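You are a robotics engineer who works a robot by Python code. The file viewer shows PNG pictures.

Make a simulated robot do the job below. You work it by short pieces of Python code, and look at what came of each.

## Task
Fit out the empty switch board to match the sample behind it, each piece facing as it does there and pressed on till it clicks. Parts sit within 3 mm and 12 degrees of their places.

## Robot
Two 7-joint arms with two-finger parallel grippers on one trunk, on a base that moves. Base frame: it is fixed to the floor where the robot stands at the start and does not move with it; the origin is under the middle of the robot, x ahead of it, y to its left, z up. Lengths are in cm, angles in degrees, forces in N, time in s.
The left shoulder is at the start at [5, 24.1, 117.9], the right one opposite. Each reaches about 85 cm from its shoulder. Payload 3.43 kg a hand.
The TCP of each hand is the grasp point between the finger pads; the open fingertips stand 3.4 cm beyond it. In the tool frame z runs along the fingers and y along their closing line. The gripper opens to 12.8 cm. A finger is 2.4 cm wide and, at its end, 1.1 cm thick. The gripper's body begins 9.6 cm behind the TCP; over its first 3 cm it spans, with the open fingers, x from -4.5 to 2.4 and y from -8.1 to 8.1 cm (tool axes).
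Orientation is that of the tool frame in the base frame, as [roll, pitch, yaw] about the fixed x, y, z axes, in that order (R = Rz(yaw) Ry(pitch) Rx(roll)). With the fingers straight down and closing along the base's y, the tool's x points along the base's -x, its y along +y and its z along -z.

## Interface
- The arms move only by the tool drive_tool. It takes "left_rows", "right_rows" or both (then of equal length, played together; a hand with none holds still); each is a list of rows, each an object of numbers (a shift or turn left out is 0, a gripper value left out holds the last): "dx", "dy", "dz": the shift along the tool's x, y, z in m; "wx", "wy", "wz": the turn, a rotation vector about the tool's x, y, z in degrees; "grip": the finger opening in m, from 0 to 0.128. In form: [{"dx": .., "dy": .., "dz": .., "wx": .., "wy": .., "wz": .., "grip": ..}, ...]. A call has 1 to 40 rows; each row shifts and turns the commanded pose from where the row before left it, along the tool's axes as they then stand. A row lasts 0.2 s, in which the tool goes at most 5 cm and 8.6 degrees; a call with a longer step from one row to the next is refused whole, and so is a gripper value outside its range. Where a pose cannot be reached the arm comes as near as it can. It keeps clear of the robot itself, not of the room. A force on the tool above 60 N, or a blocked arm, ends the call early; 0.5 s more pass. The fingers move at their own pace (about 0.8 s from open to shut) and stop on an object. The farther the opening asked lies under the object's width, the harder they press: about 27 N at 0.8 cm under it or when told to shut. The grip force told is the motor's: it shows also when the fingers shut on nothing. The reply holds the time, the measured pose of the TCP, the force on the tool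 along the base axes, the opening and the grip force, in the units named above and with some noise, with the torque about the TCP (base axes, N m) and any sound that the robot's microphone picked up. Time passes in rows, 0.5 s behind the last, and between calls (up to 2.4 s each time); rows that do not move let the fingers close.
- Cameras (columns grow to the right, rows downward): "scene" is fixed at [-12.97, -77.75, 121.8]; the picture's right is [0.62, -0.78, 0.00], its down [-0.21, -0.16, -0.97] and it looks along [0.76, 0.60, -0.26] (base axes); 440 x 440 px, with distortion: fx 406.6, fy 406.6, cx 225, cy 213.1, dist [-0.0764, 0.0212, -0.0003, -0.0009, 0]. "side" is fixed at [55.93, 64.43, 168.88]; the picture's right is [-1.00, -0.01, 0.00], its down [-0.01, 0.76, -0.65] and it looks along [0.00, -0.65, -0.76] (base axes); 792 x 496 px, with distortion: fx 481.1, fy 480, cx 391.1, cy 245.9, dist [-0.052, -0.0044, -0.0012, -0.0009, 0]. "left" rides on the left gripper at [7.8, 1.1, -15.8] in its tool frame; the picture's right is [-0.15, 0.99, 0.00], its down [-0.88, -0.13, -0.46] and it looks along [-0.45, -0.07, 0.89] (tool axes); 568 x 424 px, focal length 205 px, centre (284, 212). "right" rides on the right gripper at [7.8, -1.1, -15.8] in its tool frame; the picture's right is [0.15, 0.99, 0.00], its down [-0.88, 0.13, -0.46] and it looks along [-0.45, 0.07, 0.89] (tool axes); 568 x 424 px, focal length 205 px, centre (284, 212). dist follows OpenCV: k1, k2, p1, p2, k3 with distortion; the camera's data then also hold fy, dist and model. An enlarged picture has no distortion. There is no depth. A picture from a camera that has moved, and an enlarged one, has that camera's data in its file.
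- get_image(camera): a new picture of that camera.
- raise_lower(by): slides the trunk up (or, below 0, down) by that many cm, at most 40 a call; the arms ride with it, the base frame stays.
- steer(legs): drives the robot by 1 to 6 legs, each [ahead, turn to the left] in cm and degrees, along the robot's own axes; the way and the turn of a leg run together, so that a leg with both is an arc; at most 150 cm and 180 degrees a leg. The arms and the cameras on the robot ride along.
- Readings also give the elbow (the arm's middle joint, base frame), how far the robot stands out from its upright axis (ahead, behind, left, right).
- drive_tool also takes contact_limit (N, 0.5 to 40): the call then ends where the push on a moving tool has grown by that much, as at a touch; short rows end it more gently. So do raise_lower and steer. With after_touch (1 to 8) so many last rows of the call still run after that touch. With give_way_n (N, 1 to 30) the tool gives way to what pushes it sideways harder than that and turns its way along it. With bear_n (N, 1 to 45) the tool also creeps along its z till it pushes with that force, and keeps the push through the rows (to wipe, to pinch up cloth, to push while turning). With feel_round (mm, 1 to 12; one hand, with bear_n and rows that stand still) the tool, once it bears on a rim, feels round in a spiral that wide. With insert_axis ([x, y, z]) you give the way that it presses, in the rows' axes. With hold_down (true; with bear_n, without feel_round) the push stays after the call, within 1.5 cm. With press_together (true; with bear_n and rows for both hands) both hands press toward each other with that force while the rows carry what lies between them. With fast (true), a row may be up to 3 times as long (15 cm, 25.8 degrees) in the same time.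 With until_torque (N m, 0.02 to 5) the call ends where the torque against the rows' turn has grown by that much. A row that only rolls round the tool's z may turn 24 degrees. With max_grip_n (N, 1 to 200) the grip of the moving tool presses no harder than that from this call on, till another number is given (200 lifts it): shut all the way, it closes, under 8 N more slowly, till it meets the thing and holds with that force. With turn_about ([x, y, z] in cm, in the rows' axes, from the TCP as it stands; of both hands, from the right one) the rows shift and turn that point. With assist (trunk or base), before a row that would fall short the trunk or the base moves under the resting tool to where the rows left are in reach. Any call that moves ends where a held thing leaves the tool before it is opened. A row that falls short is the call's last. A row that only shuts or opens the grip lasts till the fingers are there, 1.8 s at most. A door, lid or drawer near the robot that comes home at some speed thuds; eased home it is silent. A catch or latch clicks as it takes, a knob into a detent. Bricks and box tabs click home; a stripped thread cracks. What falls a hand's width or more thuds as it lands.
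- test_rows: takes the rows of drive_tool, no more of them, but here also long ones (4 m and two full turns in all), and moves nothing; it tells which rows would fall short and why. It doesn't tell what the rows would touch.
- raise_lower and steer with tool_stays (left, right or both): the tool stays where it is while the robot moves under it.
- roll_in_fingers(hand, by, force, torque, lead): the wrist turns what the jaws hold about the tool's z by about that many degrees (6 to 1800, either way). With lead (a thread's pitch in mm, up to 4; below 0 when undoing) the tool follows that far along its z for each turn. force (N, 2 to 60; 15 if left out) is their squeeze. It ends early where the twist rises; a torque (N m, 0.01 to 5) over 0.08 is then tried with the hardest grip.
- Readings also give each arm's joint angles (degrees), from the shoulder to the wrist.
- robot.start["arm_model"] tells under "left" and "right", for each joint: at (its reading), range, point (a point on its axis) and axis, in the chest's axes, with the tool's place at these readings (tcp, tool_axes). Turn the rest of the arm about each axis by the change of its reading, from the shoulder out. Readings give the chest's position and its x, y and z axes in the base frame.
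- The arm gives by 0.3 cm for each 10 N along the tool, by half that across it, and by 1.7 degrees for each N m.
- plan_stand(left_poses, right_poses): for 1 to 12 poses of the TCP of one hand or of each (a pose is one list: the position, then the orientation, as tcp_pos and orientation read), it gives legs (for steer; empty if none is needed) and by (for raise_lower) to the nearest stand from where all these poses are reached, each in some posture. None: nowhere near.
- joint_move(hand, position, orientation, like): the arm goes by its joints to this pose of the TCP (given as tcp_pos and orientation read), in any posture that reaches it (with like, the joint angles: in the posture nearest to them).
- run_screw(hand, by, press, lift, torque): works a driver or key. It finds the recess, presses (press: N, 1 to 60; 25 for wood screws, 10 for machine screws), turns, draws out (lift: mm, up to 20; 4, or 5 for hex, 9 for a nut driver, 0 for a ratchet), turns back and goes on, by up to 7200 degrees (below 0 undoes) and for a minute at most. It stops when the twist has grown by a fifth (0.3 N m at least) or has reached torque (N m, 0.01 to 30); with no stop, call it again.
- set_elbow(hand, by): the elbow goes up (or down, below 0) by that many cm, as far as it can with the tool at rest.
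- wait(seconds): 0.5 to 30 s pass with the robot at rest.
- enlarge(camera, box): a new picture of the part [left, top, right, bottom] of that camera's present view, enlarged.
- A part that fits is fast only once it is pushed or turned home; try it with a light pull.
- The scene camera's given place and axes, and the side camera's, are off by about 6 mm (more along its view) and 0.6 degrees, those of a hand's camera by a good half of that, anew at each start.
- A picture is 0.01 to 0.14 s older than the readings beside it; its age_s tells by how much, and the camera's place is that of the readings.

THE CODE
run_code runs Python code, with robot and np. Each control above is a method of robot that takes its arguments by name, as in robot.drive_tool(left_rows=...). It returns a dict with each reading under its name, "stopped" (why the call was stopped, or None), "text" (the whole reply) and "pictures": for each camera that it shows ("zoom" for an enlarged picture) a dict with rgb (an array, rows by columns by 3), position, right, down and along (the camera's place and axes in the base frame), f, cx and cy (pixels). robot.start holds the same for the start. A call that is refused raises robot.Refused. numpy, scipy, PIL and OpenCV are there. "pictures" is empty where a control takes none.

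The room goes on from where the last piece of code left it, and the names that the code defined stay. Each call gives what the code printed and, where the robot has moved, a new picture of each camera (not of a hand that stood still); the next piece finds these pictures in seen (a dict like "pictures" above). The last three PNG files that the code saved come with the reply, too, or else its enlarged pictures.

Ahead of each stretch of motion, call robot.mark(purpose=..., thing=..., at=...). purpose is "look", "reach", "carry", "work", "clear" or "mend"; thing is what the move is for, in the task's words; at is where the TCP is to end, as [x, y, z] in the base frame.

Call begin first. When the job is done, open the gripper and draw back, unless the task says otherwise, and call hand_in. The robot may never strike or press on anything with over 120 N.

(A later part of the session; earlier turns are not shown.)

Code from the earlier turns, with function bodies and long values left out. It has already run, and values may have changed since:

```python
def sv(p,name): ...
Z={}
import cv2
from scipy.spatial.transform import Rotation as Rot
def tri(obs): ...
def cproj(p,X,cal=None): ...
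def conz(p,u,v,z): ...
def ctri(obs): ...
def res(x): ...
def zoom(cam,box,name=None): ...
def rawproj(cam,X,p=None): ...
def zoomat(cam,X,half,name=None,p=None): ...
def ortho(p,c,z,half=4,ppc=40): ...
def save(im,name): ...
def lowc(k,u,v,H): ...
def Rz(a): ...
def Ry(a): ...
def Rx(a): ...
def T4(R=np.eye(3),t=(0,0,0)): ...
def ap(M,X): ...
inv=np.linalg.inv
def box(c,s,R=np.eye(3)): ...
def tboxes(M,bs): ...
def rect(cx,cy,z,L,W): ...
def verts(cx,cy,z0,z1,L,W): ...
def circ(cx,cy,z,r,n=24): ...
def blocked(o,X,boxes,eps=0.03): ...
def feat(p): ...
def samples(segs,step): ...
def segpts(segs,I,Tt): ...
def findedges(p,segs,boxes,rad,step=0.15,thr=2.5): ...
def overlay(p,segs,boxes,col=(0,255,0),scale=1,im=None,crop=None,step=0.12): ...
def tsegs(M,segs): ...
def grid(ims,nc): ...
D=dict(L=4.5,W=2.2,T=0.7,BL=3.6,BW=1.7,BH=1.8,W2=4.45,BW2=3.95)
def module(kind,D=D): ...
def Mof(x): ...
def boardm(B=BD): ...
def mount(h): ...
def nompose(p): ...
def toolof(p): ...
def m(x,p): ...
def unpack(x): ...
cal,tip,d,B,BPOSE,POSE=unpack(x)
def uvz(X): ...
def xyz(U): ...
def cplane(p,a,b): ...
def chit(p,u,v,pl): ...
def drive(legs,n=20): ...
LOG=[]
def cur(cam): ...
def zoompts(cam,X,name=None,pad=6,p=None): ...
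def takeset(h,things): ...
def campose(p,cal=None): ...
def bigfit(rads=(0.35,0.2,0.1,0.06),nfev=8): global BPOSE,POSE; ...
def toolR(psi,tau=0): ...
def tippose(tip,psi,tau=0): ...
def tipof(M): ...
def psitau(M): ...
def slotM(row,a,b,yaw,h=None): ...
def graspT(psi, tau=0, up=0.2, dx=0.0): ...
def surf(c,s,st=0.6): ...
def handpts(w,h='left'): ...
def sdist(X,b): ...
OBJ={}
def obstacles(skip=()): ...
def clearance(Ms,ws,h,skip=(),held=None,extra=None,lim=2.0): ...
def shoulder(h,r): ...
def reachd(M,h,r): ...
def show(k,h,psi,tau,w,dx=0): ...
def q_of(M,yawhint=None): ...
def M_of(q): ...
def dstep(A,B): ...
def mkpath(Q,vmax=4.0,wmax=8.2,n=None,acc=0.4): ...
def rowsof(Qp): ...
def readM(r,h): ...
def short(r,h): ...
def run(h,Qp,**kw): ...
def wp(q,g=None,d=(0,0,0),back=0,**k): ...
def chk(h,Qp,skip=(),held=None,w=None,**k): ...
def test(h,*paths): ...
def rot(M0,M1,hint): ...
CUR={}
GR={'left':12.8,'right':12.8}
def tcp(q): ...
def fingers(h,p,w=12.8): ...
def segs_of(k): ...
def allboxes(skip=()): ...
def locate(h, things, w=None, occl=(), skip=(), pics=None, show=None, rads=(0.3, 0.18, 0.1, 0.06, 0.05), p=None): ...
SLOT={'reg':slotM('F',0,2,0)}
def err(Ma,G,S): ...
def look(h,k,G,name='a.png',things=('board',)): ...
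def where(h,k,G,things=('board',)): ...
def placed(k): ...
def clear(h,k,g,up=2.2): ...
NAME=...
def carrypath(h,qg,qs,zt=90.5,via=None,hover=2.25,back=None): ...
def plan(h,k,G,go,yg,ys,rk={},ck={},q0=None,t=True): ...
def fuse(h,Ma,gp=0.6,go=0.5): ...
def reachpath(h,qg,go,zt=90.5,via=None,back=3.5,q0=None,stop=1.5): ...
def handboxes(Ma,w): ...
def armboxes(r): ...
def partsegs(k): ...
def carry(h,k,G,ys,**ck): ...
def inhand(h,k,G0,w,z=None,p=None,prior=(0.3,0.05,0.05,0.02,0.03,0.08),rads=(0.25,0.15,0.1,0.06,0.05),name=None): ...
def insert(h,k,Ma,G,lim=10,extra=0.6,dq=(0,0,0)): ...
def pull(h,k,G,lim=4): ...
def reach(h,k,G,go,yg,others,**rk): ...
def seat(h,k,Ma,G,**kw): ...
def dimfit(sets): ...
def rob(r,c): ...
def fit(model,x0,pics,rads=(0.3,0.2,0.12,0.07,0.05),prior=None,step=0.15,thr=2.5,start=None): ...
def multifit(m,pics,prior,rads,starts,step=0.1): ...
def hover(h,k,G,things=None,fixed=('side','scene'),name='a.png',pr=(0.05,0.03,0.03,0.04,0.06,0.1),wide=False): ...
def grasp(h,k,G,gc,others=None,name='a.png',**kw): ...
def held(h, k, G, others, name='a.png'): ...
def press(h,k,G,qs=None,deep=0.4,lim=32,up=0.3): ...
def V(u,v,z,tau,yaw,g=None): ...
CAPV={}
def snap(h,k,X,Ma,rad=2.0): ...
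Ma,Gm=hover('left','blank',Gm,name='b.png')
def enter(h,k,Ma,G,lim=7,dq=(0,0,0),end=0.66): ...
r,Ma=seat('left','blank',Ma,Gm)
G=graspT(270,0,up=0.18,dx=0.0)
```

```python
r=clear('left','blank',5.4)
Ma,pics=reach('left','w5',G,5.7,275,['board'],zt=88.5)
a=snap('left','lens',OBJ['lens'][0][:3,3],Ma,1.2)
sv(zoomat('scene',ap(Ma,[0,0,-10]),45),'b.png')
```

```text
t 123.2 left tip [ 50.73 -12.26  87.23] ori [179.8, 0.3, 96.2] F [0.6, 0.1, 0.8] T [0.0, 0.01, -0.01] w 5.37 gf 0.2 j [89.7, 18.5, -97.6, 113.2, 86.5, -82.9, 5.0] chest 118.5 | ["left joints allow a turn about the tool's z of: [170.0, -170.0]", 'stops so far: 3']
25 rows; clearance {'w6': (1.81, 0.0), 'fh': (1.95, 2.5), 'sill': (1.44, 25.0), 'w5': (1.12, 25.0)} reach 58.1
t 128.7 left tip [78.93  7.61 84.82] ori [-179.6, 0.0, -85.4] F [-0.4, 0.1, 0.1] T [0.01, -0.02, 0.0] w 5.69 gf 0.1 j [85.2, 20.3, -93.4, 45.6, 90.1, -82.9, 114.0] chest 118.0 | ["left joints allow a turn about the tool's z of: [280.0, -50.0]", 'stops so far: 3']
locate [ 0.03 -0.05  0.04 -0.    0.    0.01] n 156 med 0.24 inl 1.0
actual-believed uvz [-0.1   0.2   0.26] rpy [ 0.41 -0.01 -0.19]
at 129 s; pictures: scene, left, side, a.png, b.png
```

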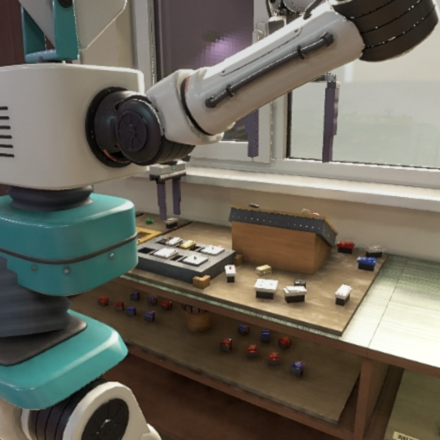

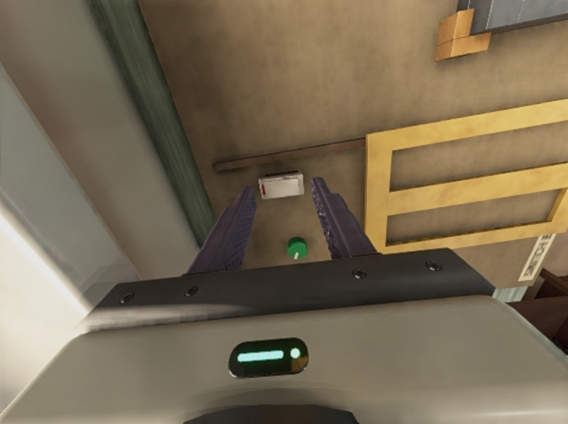

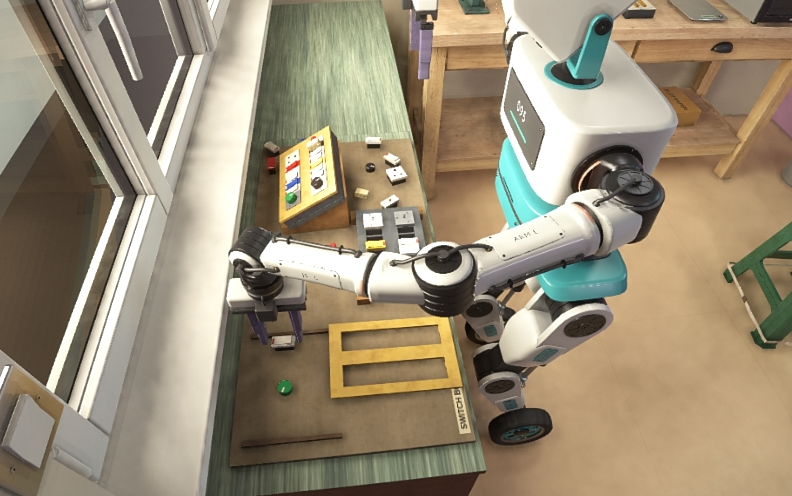

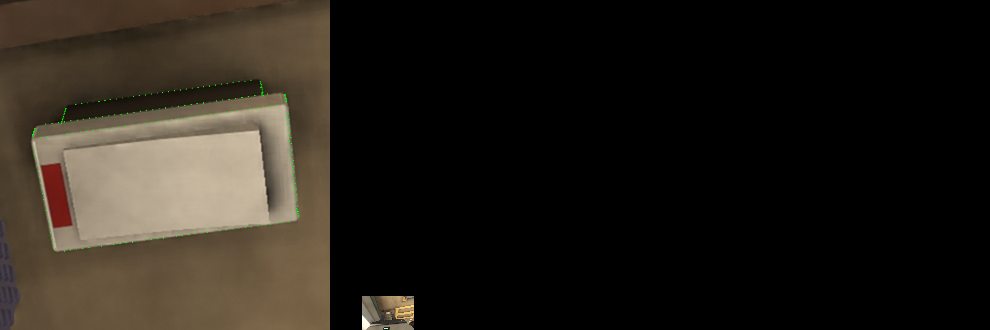

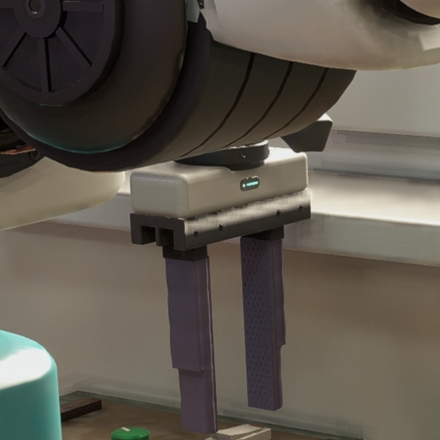

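```python
CAPV['lens'].pop()
snap('left','kgreen',OBJ['kgreen'][0][:3,3],Ma,1.6)
snap('left','frame',xyz([66,8,82.4]),Ma,5);snap('left','frame',xyz([66,16,82.4]),Ma,5);snap('left','frame',xyz([54,12,82]),Ma,9)
p=cur('left');C=Ma@inv(toolof(p));p['dn']=np.r_[ap(C,p['position'])-p['position'],Rot.from_matrix(C[:3,:3]).as_rotvec(degrees=True)];SILLP=p
sg=[(xyz([86.9,-10,z]),xyz([86.9,12,z])) for z in(95.2,98)]
save(overlay(p,sg,[],scale=2),'c.png')
Gm=grasp('left','w5',G,3.4,others=['w5'])
assert abs(LOG[-1]['left_grip_width']-4.4)<0.12
r=carry('left','w5',Gm,96,zt=90.3,hover=3.0)
Ma,Gm=hover('left','w5',Gm,name='b.png');fuse('left',Ma,0,0)
```

```text
t 130.7 left tip [79.03  7.44 83.02] ori [-179.6, 0.0, -84.9] F [0.3, 0.8, -0.1] T [-0.03, 0.04, -0.02] w 4.38 gf 26.5 j [83.8, 18.9, -95.3, 43.2, 91.1, -80.3, 113.5] chest 118.21 | ["left joints allow a turn about the tool's z of: [280.0, -60.0]", 'stops so far: 3']
locate [-0.09  0.02 -0.03 -0.   -0.    0.01] n 98 med 0.27 inl 1.0
actual-believed uvz [-0.01  0.02 -0.06] rpy [0.44 0.04 0.21]
held [ 0.    0.   -0.   -0.01 -0.    0.24] {'n': 197, 'tot': 197, 'med': 0.34, 'inl': 0.96, 'good': 189} against plan [ 0.02  0.   -0.06] tau 0.04
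26 rows; clearance {'sill': (1.48, 1.0), 'w4': (0.49, 26.0), 'yel': (0.49, 26.0), 'board': (1.19, 26.0)} reach 58.2
t 136.4 left tip [ 58.27 -12.65  87.61] ori [-180.0, 0.0, 96.4] F [0.1, 0.7, -0.9] T [-0.02, 0.03, 0.0] w 4.38 gf 27.0 j [87.9, 16.4, -94.4, 96.9, 87.4, -85.3, -9.1] chest 118.55 | ["left joints allow a turn about the tool's z of: [160.0, -180.0]", 'stops so far: 3']
locate [-0.1   0.05 -0.01  0.01  0.01  0.02] n 351 med 0.19 inl 1.0
all cams [ 0.01 -0.02 -0.01 -0.01  0.05  0.12] {'n': 498, 'tot': 581, 'med': 0.51, 'inl': 0.83, 'good': 414}
part against slot: body bottom [-0.01  0.11  1.12] rpy [-0.07  0.05 -0.16]
actual-believed uvz [ 0.02 -0.12 -0.08] rpy [-0.04 -0.03 -0.04]
at 136 s; pictures: scene, left, side, c.png, a.png, b.png
```

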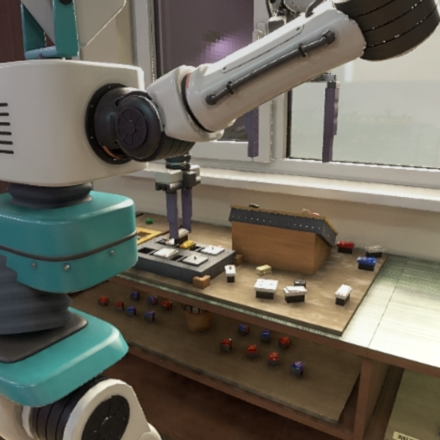

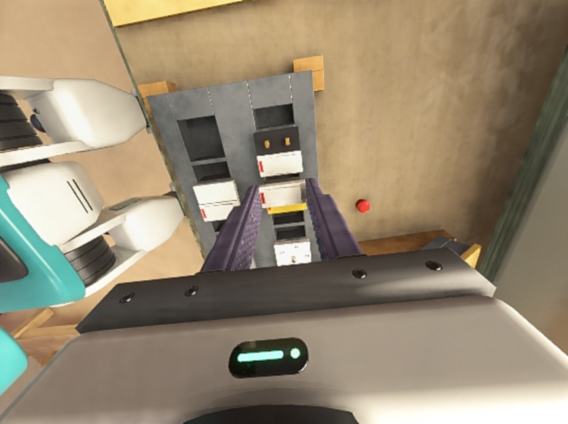

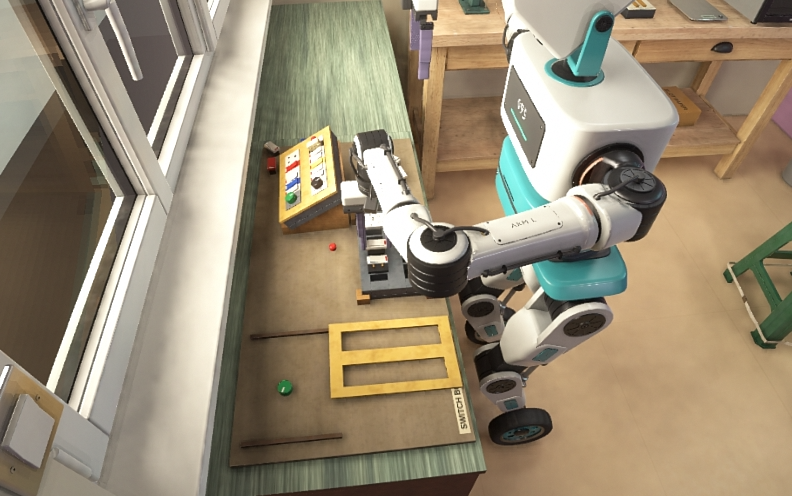

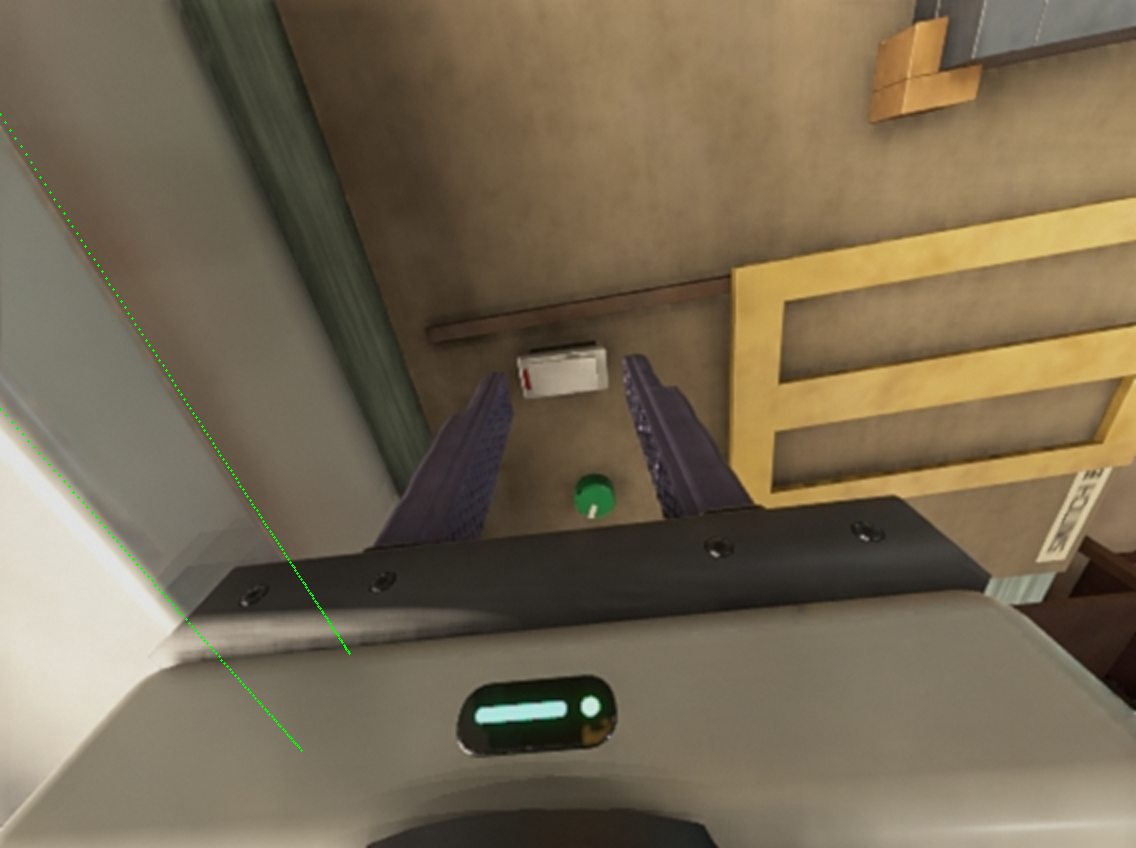

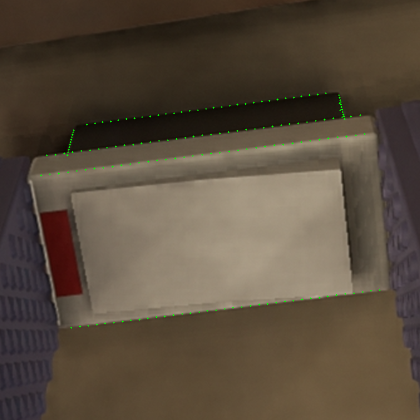

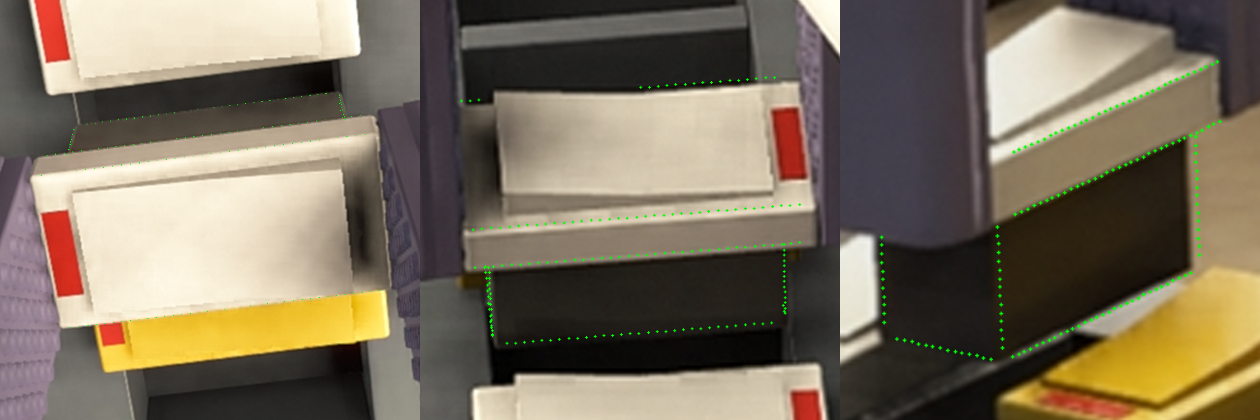

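```python
r,Ma=seat('left','w5',Ma,Gm)
```

```text
t 138.4 left tip [ 58.35 -12.45  86.41] ori [-180.0, 0.0, 96.4] F [-0.7, 0.8, 0.1] T [0.01, 0.03, 0.02] w 4.38 gf 27.2 j [86.5, 16.4, -95.1, 96.5, 86.0, -84.4, -9.2] chest 118.55 | ["left joints allow a turn about the tool's z of: [160.0, -180.0]", 'stops so far: 3', "stopped in row 8 (left hand): the force on the tool changed by as much as was asked; the commanded pose now lies on the row's line, as far along as the tool got"]
locate [0.05 0.03 0.04 0.01 0.   0.03] n 346 med 0.23 inl 1.0
part against slot: body bottom [-0.03  0.01 -0.22] rpy [-0.02  0.02 -0.11]
NOT IN
at 138 s; pictures: scene, left, side, 419_zoom.png
```

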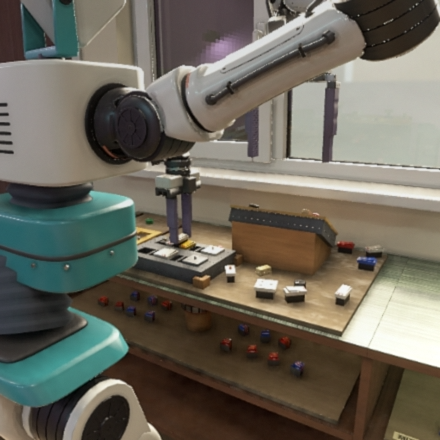

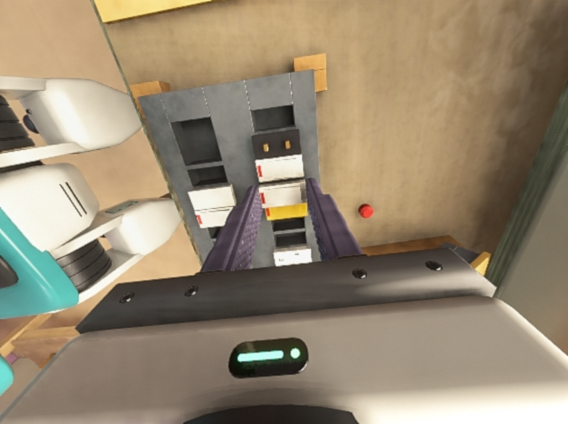

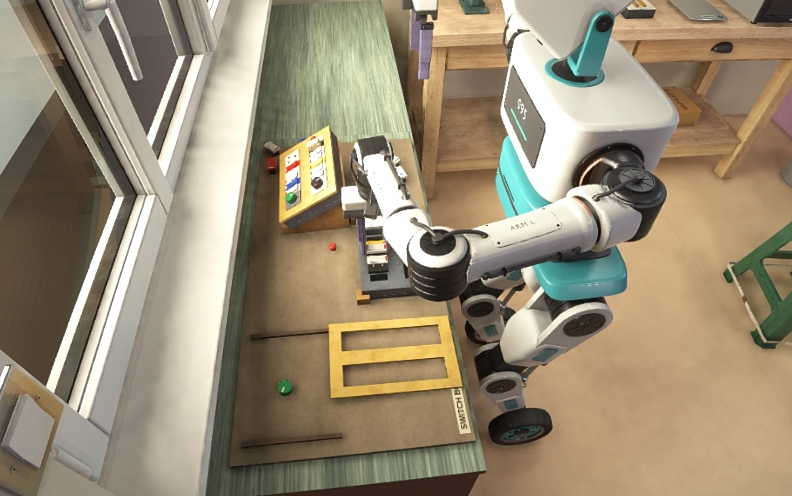

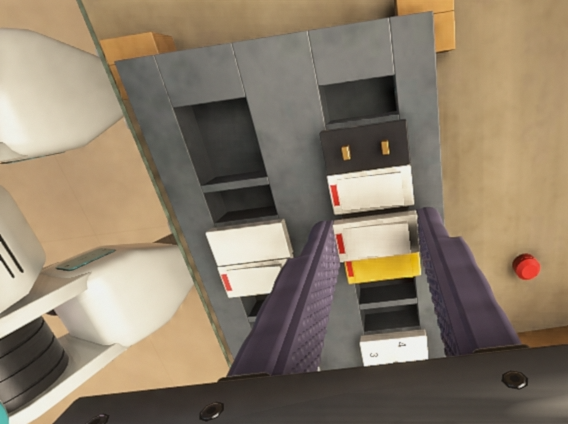

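```python
Ma,G2=hover('left','w5',Gm,name='b.png')
print((inv(G2)[:3,3]-inv(Gm)[:3,3]).round(2))
zs=zoomat('side',SLOT['w5'][:3,3],41);im=zs['rgb'].astype(np.uint8)
im=overlay(zs,segs_of('board'),allboxes(('w5',))+tboxes(Ma@inv(G2),module('sw')[1])+handboxes(Ma,4.4),scale=3,col=(255,0,255))
for k in('w4','fh','yel'): im=overlay(zs,segs_of(k),allboxes(('w5',))+tboxes(Ma@inv(G2),module('sw')[1])+handboxes(Ma,4.4),scale=3,im=im)
save(im[350:1250,800:1600],'a.png')
```

```text
locate [0.05 0.03 0.03 0.01 0.   0.04] n 346 med 0.22 inl 1.0
all cams [ 0.   -0.   -0.01 -0.01 -0.05  0.07] {'n': 371, 'tot': 406, 'med': 0.41, 'inl': 0.8, 'good': 295}
part against slot: body bottom [-0.03  0.01 -0.21] rpy [ 0.03  0.03 -0.18]
[ 0.   -0.   -0.01]
at 138 s; pictures: b.png, a.png
```

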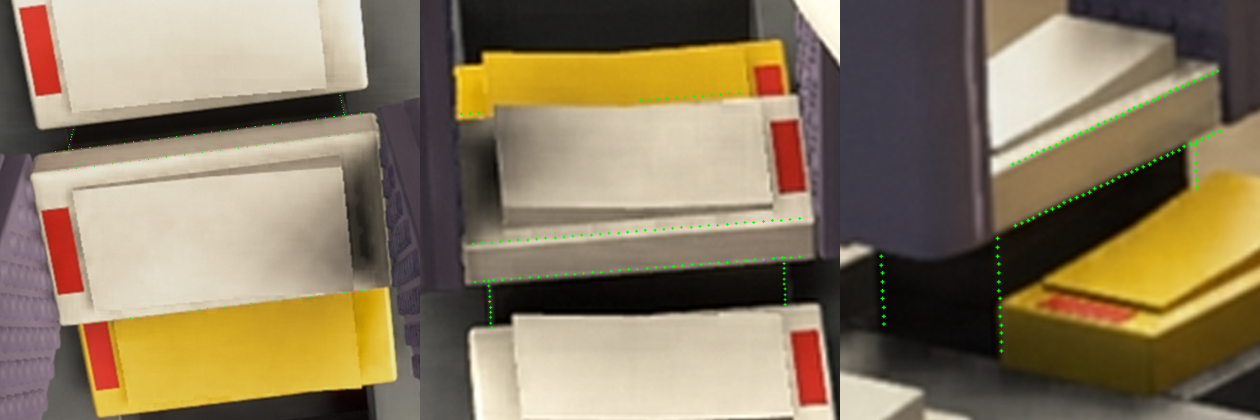

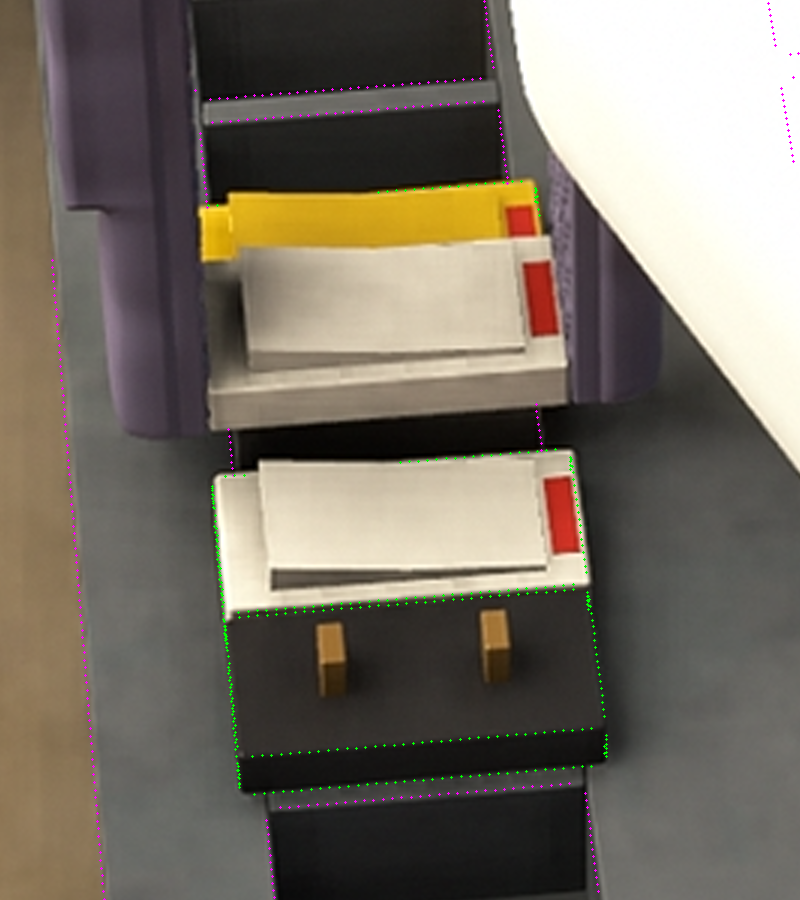

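```python
def goon(h,k,G,dq=(0,0,0),end=0.66,lim=8):
    q=CUR[h].copy();qs=q_of(SLOT[k]@G,q[5]);qs[:2]=q[:2];qs=wp(qs,d=dq);z0=q[2]-qs[2]
    zs=np.linspace(z0-0.1,end,max(2,int(np.ceil((z0-end)/0.3))+1))
    r=run(h,np.array([q]+[wp(qs,d=(0,0,z)) for z in zs]),contact_limit=lim)
    Ma=where(h,k,G);q=q_of(Ma,qs[5])
    CUR[h]=np.r_[qs[:2],q[2] if r['stopped'] else 0.5*(qs[2]+end)+0.5*(q[2]-0.03*r[h+'_contact_force'][2]),qs[3:]]
    if CUR[h][2]-qs[2]>0.95: print('NOT IN');return r,Ma
    robot.mark(purpose='work',thing=NAME[k],at=tcp(qs))
    r,Ma=press(h,k,G,qs);sv(zoomat('scene',SLOT[k][:3,3],37),'c.png');return r,Ma
r,Ma=goon('left','w5',Gm,dq=(-0.05,0,0))
```

```text
t 139.8 left tip [ 58.37 -12.56  85.5 ] ori [-180.0, 0.1, 96.4] F [-0.7, 0.2, 4.1] T [-0.02, 0.05, -0.05] w 4.38 gf 26.6 j [85.7, 16.4, -95.5, 96.2, 85.1, -83.7, -9.3] chest 118.56 | ["left joints allow a turn about the tool's z of: [160.0, -180.0]", 'stops so far: 3']
locate [0.1  0.05 0.07 0.01 0.   0.03] n 345 med 0.21 inl 1.0
part against slot: body bottom [-0.03  0.03 -0.98] rpy [-0.09  0.01 -0.13]
t 142.3 left tip [ 58.39 -12.56  85.45] ori [180.0, 0.3, 96.4] F [-3.2, 1.4, 10.3] T [-0.16, 0.1, -0.04] w 4.38 gf 27.1 j [85.4, 16.6, -95.3, 96.2, 85.0, -83.6, -9.6] chest 118.46 | ["left joints allow a turn about the tool's z of: [160.0, -180.0]", 'stops so far: 3']
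locate [ 0.15 -0.02  0.01  0.01 -0.    0.03] n 343 med 0.19 inl 1.0
part against slot: body bottom [-0.05  0.03 -1.01] rpy [ 0.22  0.04 -0.15]
at 142 s; pictures: scene, left, side, c.png
```

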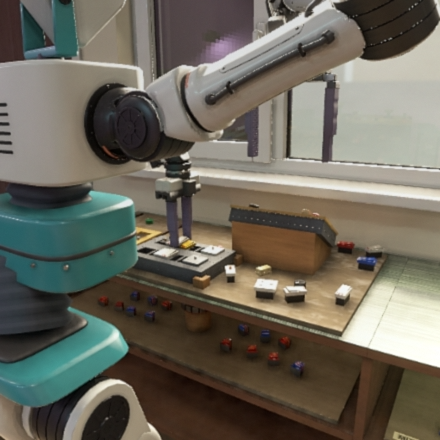

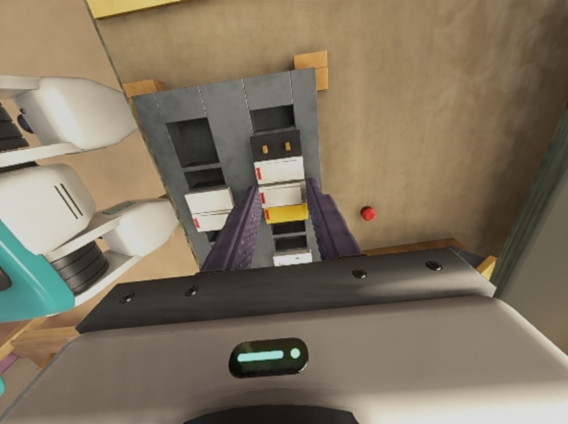

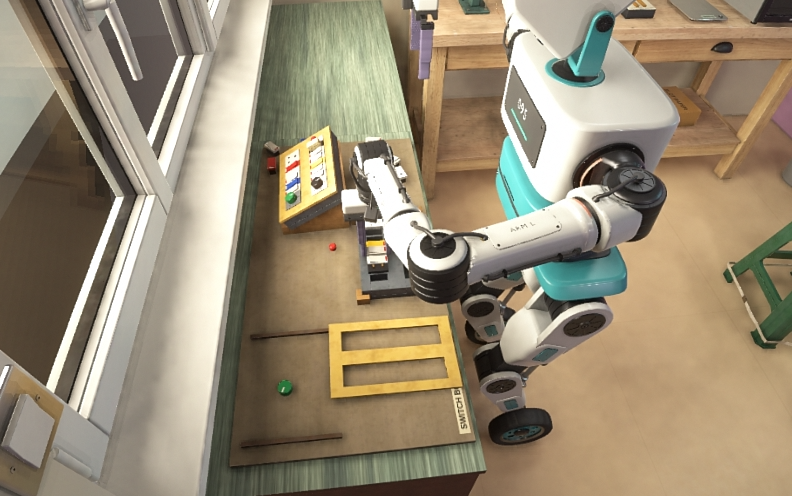

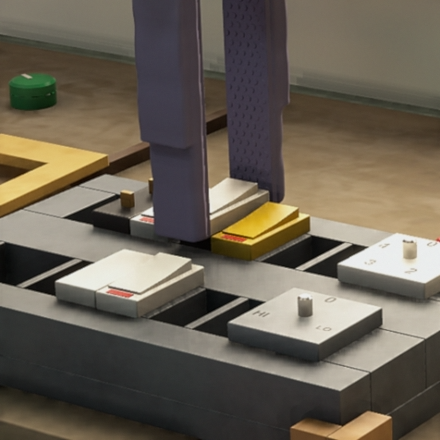

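```python
qs=q_of(SLOT['w5']@Gm,96);q=CUR['left'].copy();print(q[2]-qs[2])
robot.mark(purpose='mend',thing='white switch',at=tcp(qs))
a=wp(q,z=qs[2]+0.65);b=wp(wp(q,z=qs[2]+0.92),d=(-0.03,0.045,0))
r=run('left',np.array([q,a,b,b]))
Ma,G2=hover('left','w5',Gm,name='b.png')
```

```text
0.29999999999999716
t 143.0 left tip [ 58.38 -12.56  85.49] ori [179.9, 0.2, 96.4] F [0.4, -1.4, -3.1] T [-0.1, 0.0, 0.0] w 4.38 gf 27.3 j [85.5, 16.6, -95.2, 96.6, 84.9, -83.8, -9.2] chest 118.44 | ["left joints allow a turn about the tool's z of: [160.0, -180.0]", 'stops so far: 3']
locate [ 0.11  0.02 -0.02  0.01 -0.    0.01] n 345 med 0.17 inl 1.0
all cams [-0.01 -0.02  0.01 -0.01 -0.05  0.07] {'n': 306, 'tot': 332, 'med': 0.43, 'inl': 0.87, 'good': 267}
part against slot: body bottom [-0.02  0.03 -0.98] rpy [ 0.23  0.13 -0.13]
at 143 s; pictures: scene, side, b.png
```

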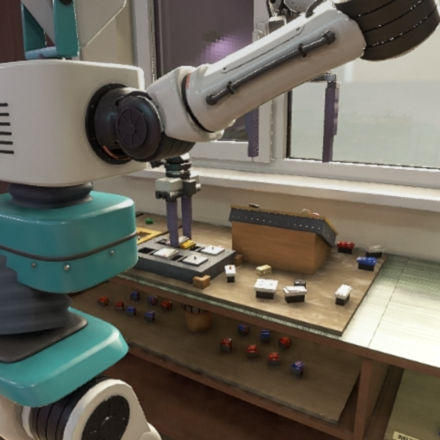

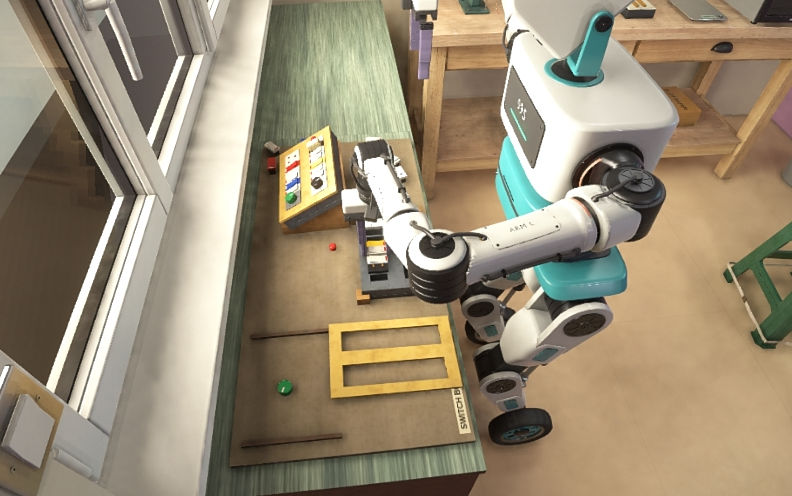

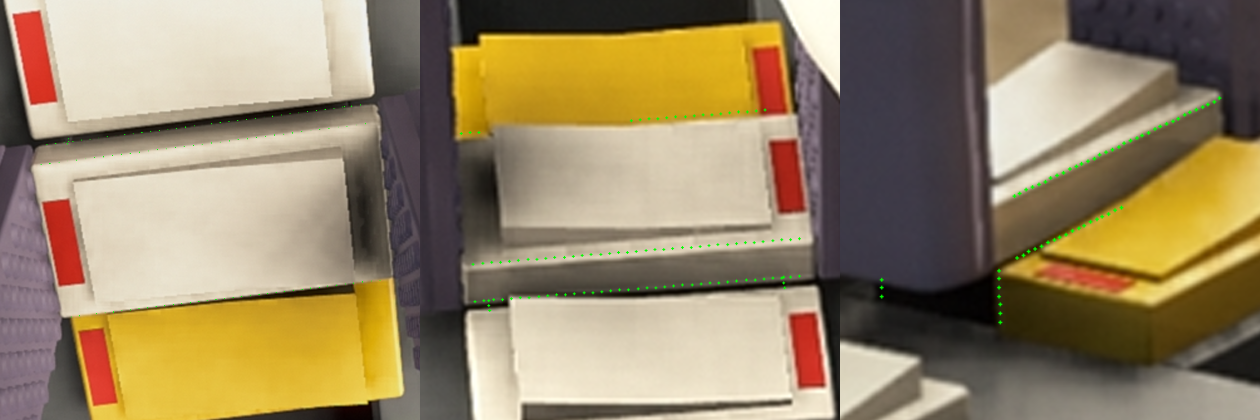

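```python
Ma,G3=hover('left','w5',Gm,name='c.png',pr=(0.2,0.1,0.1,0.5,3,0.5))
zs=zoomat('side',SLOT['w5'][:3,3]+[0,0,.5],41);zc=zoomat('scene',SLOT['w5'][:3,3],37)
a=cv2.resize(zs['rgb'][130:370,280:520].astype(np.uint8),None,fx=3,fy=3,interpolation=cv2.INTER_CUBIC)
b=cv2.resize(zc['rgb'][130:310,130:310].astype(np.uint8),None,fx=4,fy=4,interpolation=cv2.INTER_CUBIC)
save(np.hstack([a,b]),'a.png')
z=zoom('left',[236,150,330,221]);save(cv2.resize(z['rgb'].astype(np.uint8),None,fx=1.8,fy=1.8,interpolation=cv2.INTER_CUBIC),'b.png')
```

```text
locate [ 0.12  0.02 -0.02  0.01 -0.    0.02] n 345 med 0.17 inl 1.0
all cams [-0.07 -0.02  0.17 -0.08 -1.39  0.03] {'n': 261, 'tot': 290, 'med': 0.26, 'inl': 0.95, 'good': 249}
part against slot: body bottom [-0.02  0.16 -1.15] rpy [ 1.57  0.21 -0.08]
at 143 s; pictures: c.png, a.png, b.png
```

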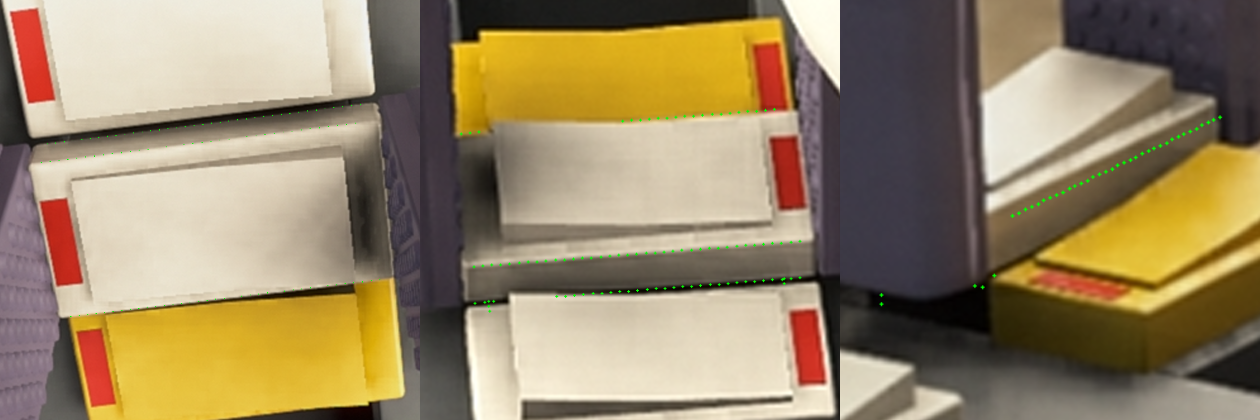

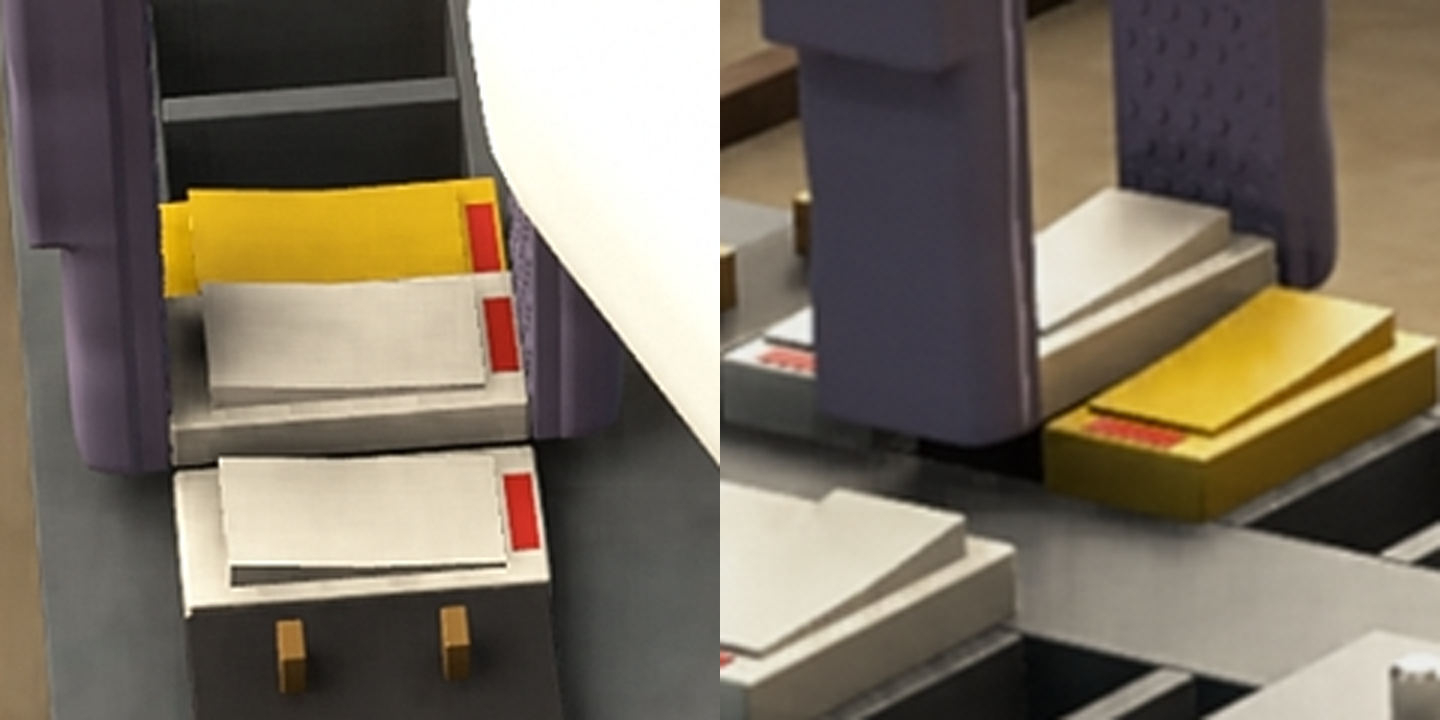

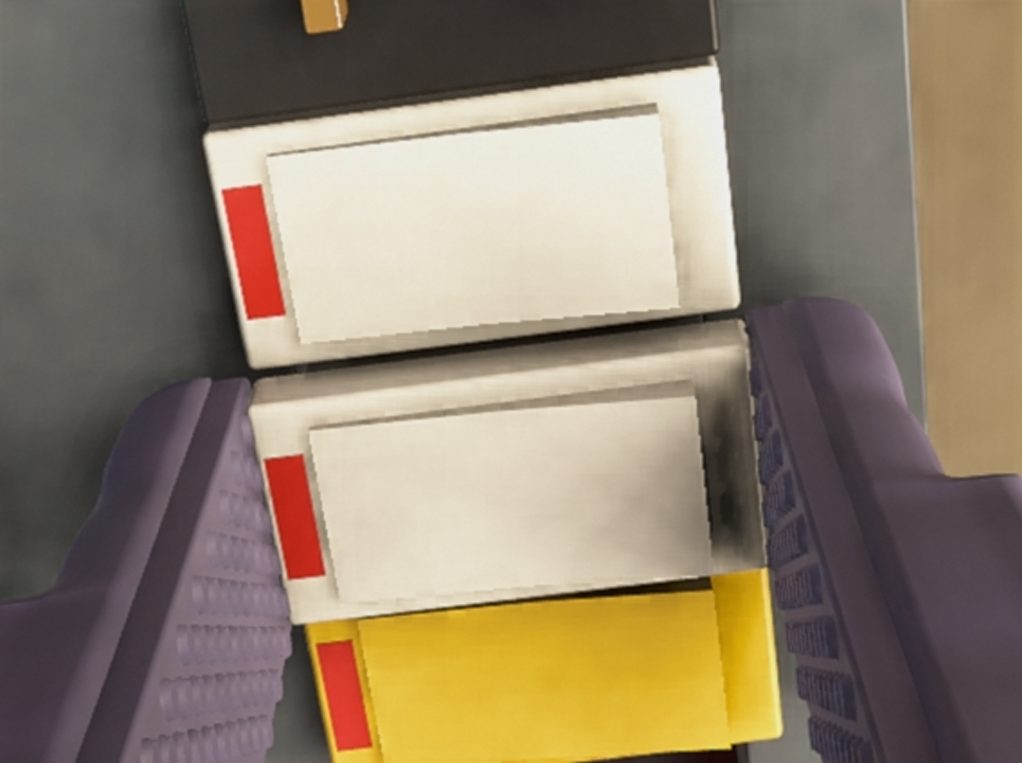

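```python
q=CUR['left'].copy()
a=wp(wp(q,z=qs[2]+1.25),d=(0,0.02,0))
r=run('left',np.array([q,wp(a,z=qs[2]+1.1),a,a]))
Ma=where('left','w5',Gm)
q=CUR['left'].copy()
r=run('left',np.array([q]+[wp(q,z=qs[2]+z) for z in(1.05,0.85,0.68,0.52,0.38,0.25)]),contact_limit=14)
Ma=where('left','w5',Gm)
```

```text
t 143.8 left tip [ 58.28 -12.6   86.04] ori [179.9, 0.3, 96.4] F [0.0, -3.2, -0.6] T [-0.11, -0.01, -0.01] w 4.38 gf 27.3 j [85.9, 16.7, -94.9, 96.8, 85.3, -84.2, -9.1] chest 118.47 | ["left joints allow a turn about the tool's z of: [160.0, -180.0]", 'stops so far: 3']
locate [ 0.07 -0.01 -0.01  0.01 -0.    0.03] n 346 med 0.19 inl 1.0
part against slot: body bottom [ 0.04  0.02 -0.52] rpy [ 0.13  0.03 -0.16]
t 145.2 left tip [ 58.29 -12.56  85.57] ori [179.9, 0.1, 96.6] F [-2.4, 1.1, 9.0] T [-0.02, 0.08, -0.02] w 4.38 gf 27.0 j [85.3, 16.4, -95.1, 96.1, 84.8, -83.9, -9.4] chest 118.5 | ["left joints allow a turn about the tool's z of: [160.0, -180.0]", 'stops so far: 3']
locate [-0.01 -0.12  0.08  0.    0.    0.02] n 342 med 0.17 inl 1.0
part against slot: body bottom [-0.04  0.03 -0.99] rpy [ 0.03  0.16 -0.05]
at 145 s; pictures: scene, side, 452_zoom.png, 455_zoom.png
```

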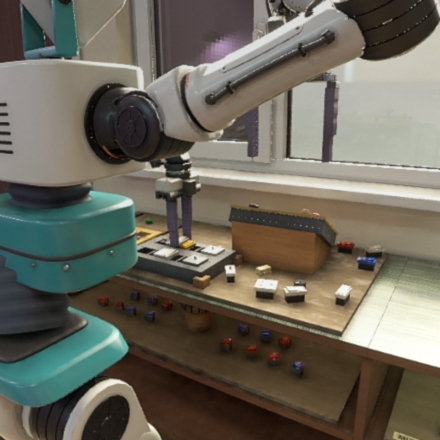

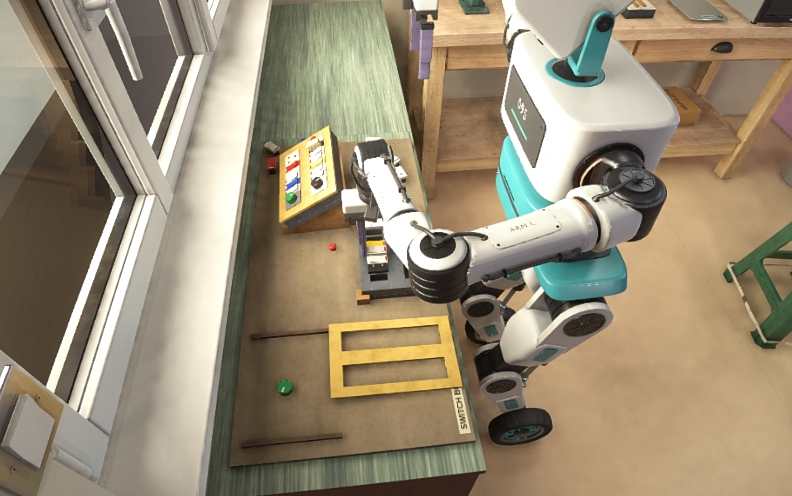

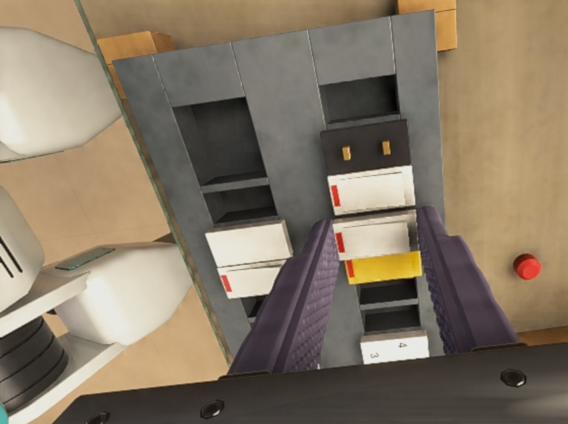

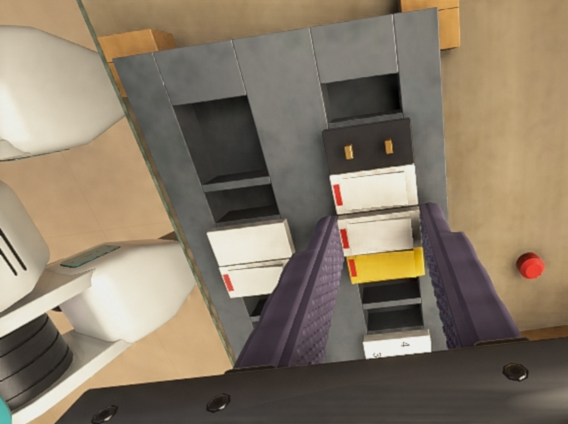

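```python
def toppress(h,k,G,Ma,go=5.3,off=-1.0,lim=34,tau=None):
    # open, rise, shut the fingers over the rocker's middle, press
    qa=q_of(Ma,CUR[h][5]);q=CUR[h].copy();zp=(Ma@inv(G))[2,3];S=SLOT[k]
    yaw=q[5];top=S[:3,3]+xyz([off,0,0]);bias=(q[:2]-qa[:2])*0
    def Q(z,g): return np.r_[top[:2]+bias,z,180,0,yaw,g]
    zt=zp+0.47+0.4
    n=wp(q,GR[h],z=qa[2]-0.05);o=n.copy();o[6]=go;u=o.copy();u[2]=zt+1.2*abs(np.sin(np.radians(q[4])))
    P=np.vstack([wp(q,GR[h]),n,o,mkpath([o,u],vmax=1.2,acc=0.8)[1:]])
    B=mkpath([u,Q(zt,0)],vmax=1.0,acc=0.8,wmax=7)[1:];P=np.vstack([P,B,B[-1:],B[-1:]])
    robot.mark(purpose='work',thing=NAME[k],at=tcp(Q(S[2,3]+0.3,0)))
    r=run(h,P)
    zs=np.r_[np.arange(zt-0.3,S[2,3]+0.3-0.5,-0.22),S[2,3]+0.3-0.5]
    r=run(h,np.array([Q(zt,0)]+[Q(z,0) for z in zs]),contact_limit=lim)
    return r
r=toppress('left','w5',Gm,Ma)
Ma,_=locate('left',['board'],w=0);print(uvz(tipof(Ma)-SLOT['w5'][:3,3]).round(2))
sv(zoomat('scene',SLOT['w5'][:3,3],37),'c.png');sv(zoomat('side',SLOT['w5'][:3,3],41),'b.png')
```

```text
t 147.7 left tip [ 57.43 -12.56  87.07] ori [-179.9, -0.1, 96.6] F [0.5, -0.7, -0.7] T [-0.01, -0.01, -0.01] w 0.01 gf 21.0 j [86.5, 16.8, -94.0, 98.5, 86.0, -85.7, -7.5] chest 118.4 | ["left joints allow a turn about the tool's z of: [160.0, -180.0]", 'stops so far: 3']
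t 149.7 left tip [ 57.5  -12.48  85.83] ori [179.7, -0.2, 96.6] F [-2.6, 2.7, 15.2] T [0.12, -0.08, 0.02] w 0.01 gf 21.8 j [85.3, 16.7, -94.7, 98.4, 84.4, -84.7, -7.4] chest 118.53 | ["left joints allow a turn about the tool's z of: [160.0, -180.0]", 'heard: snap', 'stops so far: 3']
locate [ 0.08  0.09 -0.01  0.01 -0.    0.02] n 376 med 0.15 inl 1.0
[-0.88 -0.04  0.49]
at 150 s; pictures: scene, left, side, c.png, b.png
```

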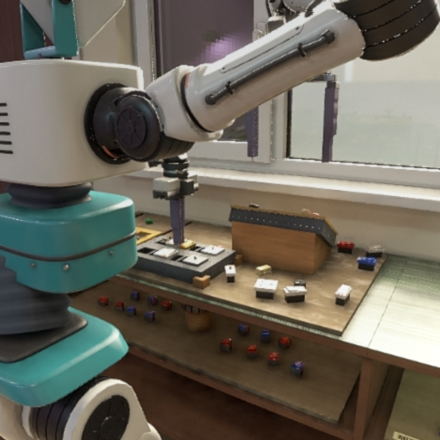

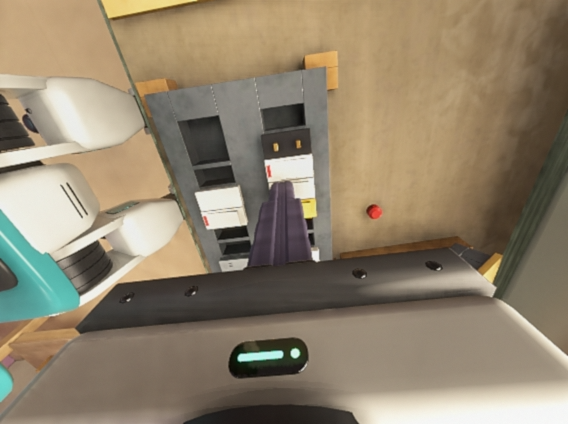

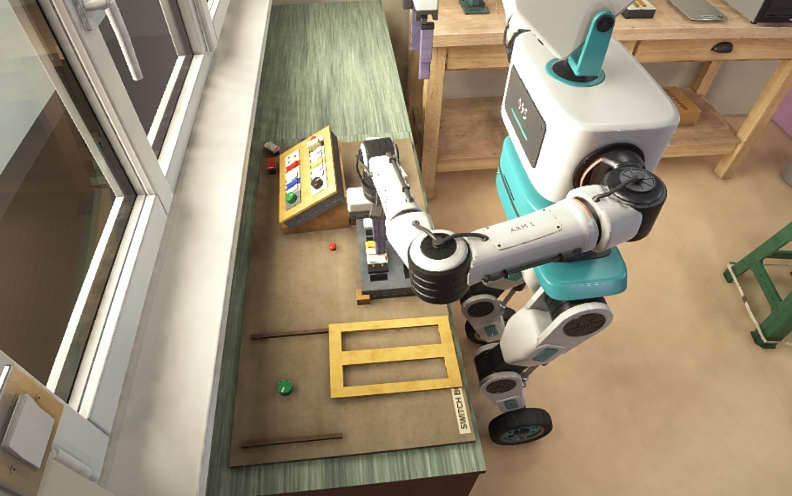

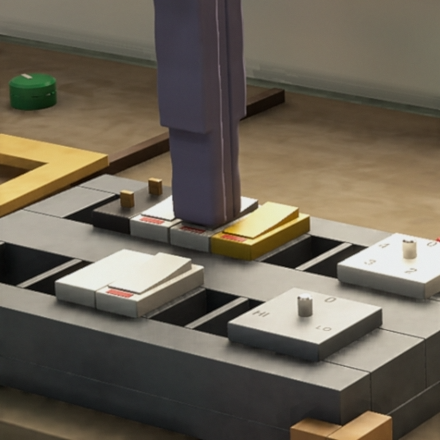

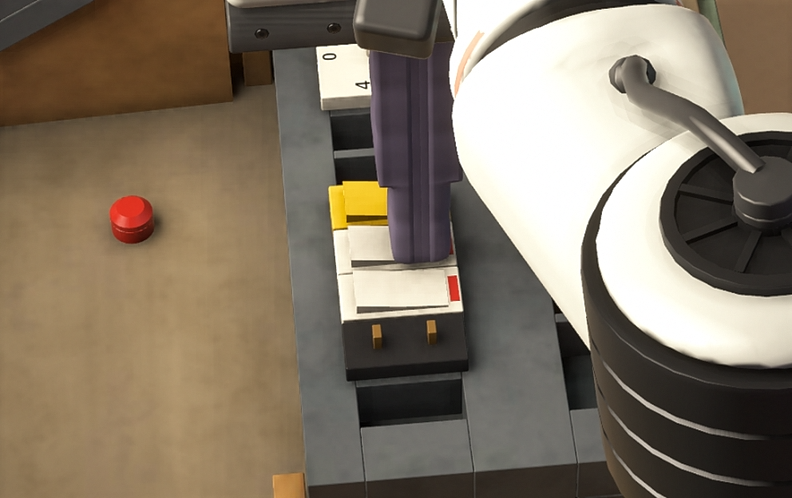

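```python
placed('w5')
def cylboxes(r,z0,z1,cx=0,cy=0): return [box((cx,cy,(z0+z1)/2),(2*r*np.cos(np.pi/16),2*r*np.sin(np.pi/16),abs(z1-z0)),Rz(22.5*i)) for i in range(8)]
def knob(R,r,c,H,s,m0=0.1,m1=1.05,mw=0.3):
    sg=circ(0,0,0,r,32)+circ(0,0,-c,R,32)+circ(0,0,-H,R,32)
    if m1: sg+=rect((m0+m1)/2,0,0.005,m1-m0,mw)
    return sg,cylboxes(R,-c,-H)+cylboxes(r,0,-c)
ZM=POSE['w1'][2]-D['T']-D['BH'];print('mat',ZM)
zk=[zoomat('side',[76.1,25.3,82],41),zoomat('scene',[76.1,25.3,82],37)]
print(len(CAPV['kgreen']))
pk=zk+CAPV['kgreen'][1:]
def m(x,p):
    sg,bx=knob(*x[3:7],0,*x[7:]);M=Mof([x[0],x[1],ZM+x[6],x[2]]);return tsegs(M,sg),tboxes(M,bx)
X,res_=tri([(Z['s_kgreen'],0,0)]*1+[(Z['sc_f'],0,0)]) if False else (None,None)
c0=conz(Z['s_kgreen'],*cproj(Z['s_kgreen'],[75.95,25.45,82.4]),ZM+1.6);print(c0)
x,info=fit(m,[c0[0],c0[1],75,1.3,1.15,0.15,1.6,0.1,1.05,0.3],pk,rads=(0.25,0.15,0.1,0.06,0.05),prior=[1,1,10,.1,.1,.05,.2,.1,.1,.05],step=0.1);print(x.round(2),info)
KG=x.copy()
save(grid([overlay(p,*m(x,p),scale=3,crop=300) for p in pk],4),'a.png')
```

```text
mat 81.17802414035289
3
[75.86255193 25.6191145  82.77802414]
[76.01 25.35 75.94  1.29  1.19  0.1   1.48  0.12  1.05  0.19] {'n': 304, 'tot': 719, 'med': 0.51, 'inl': 0.79, 'good': 240}
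at 150 s; pictures: a.png
```

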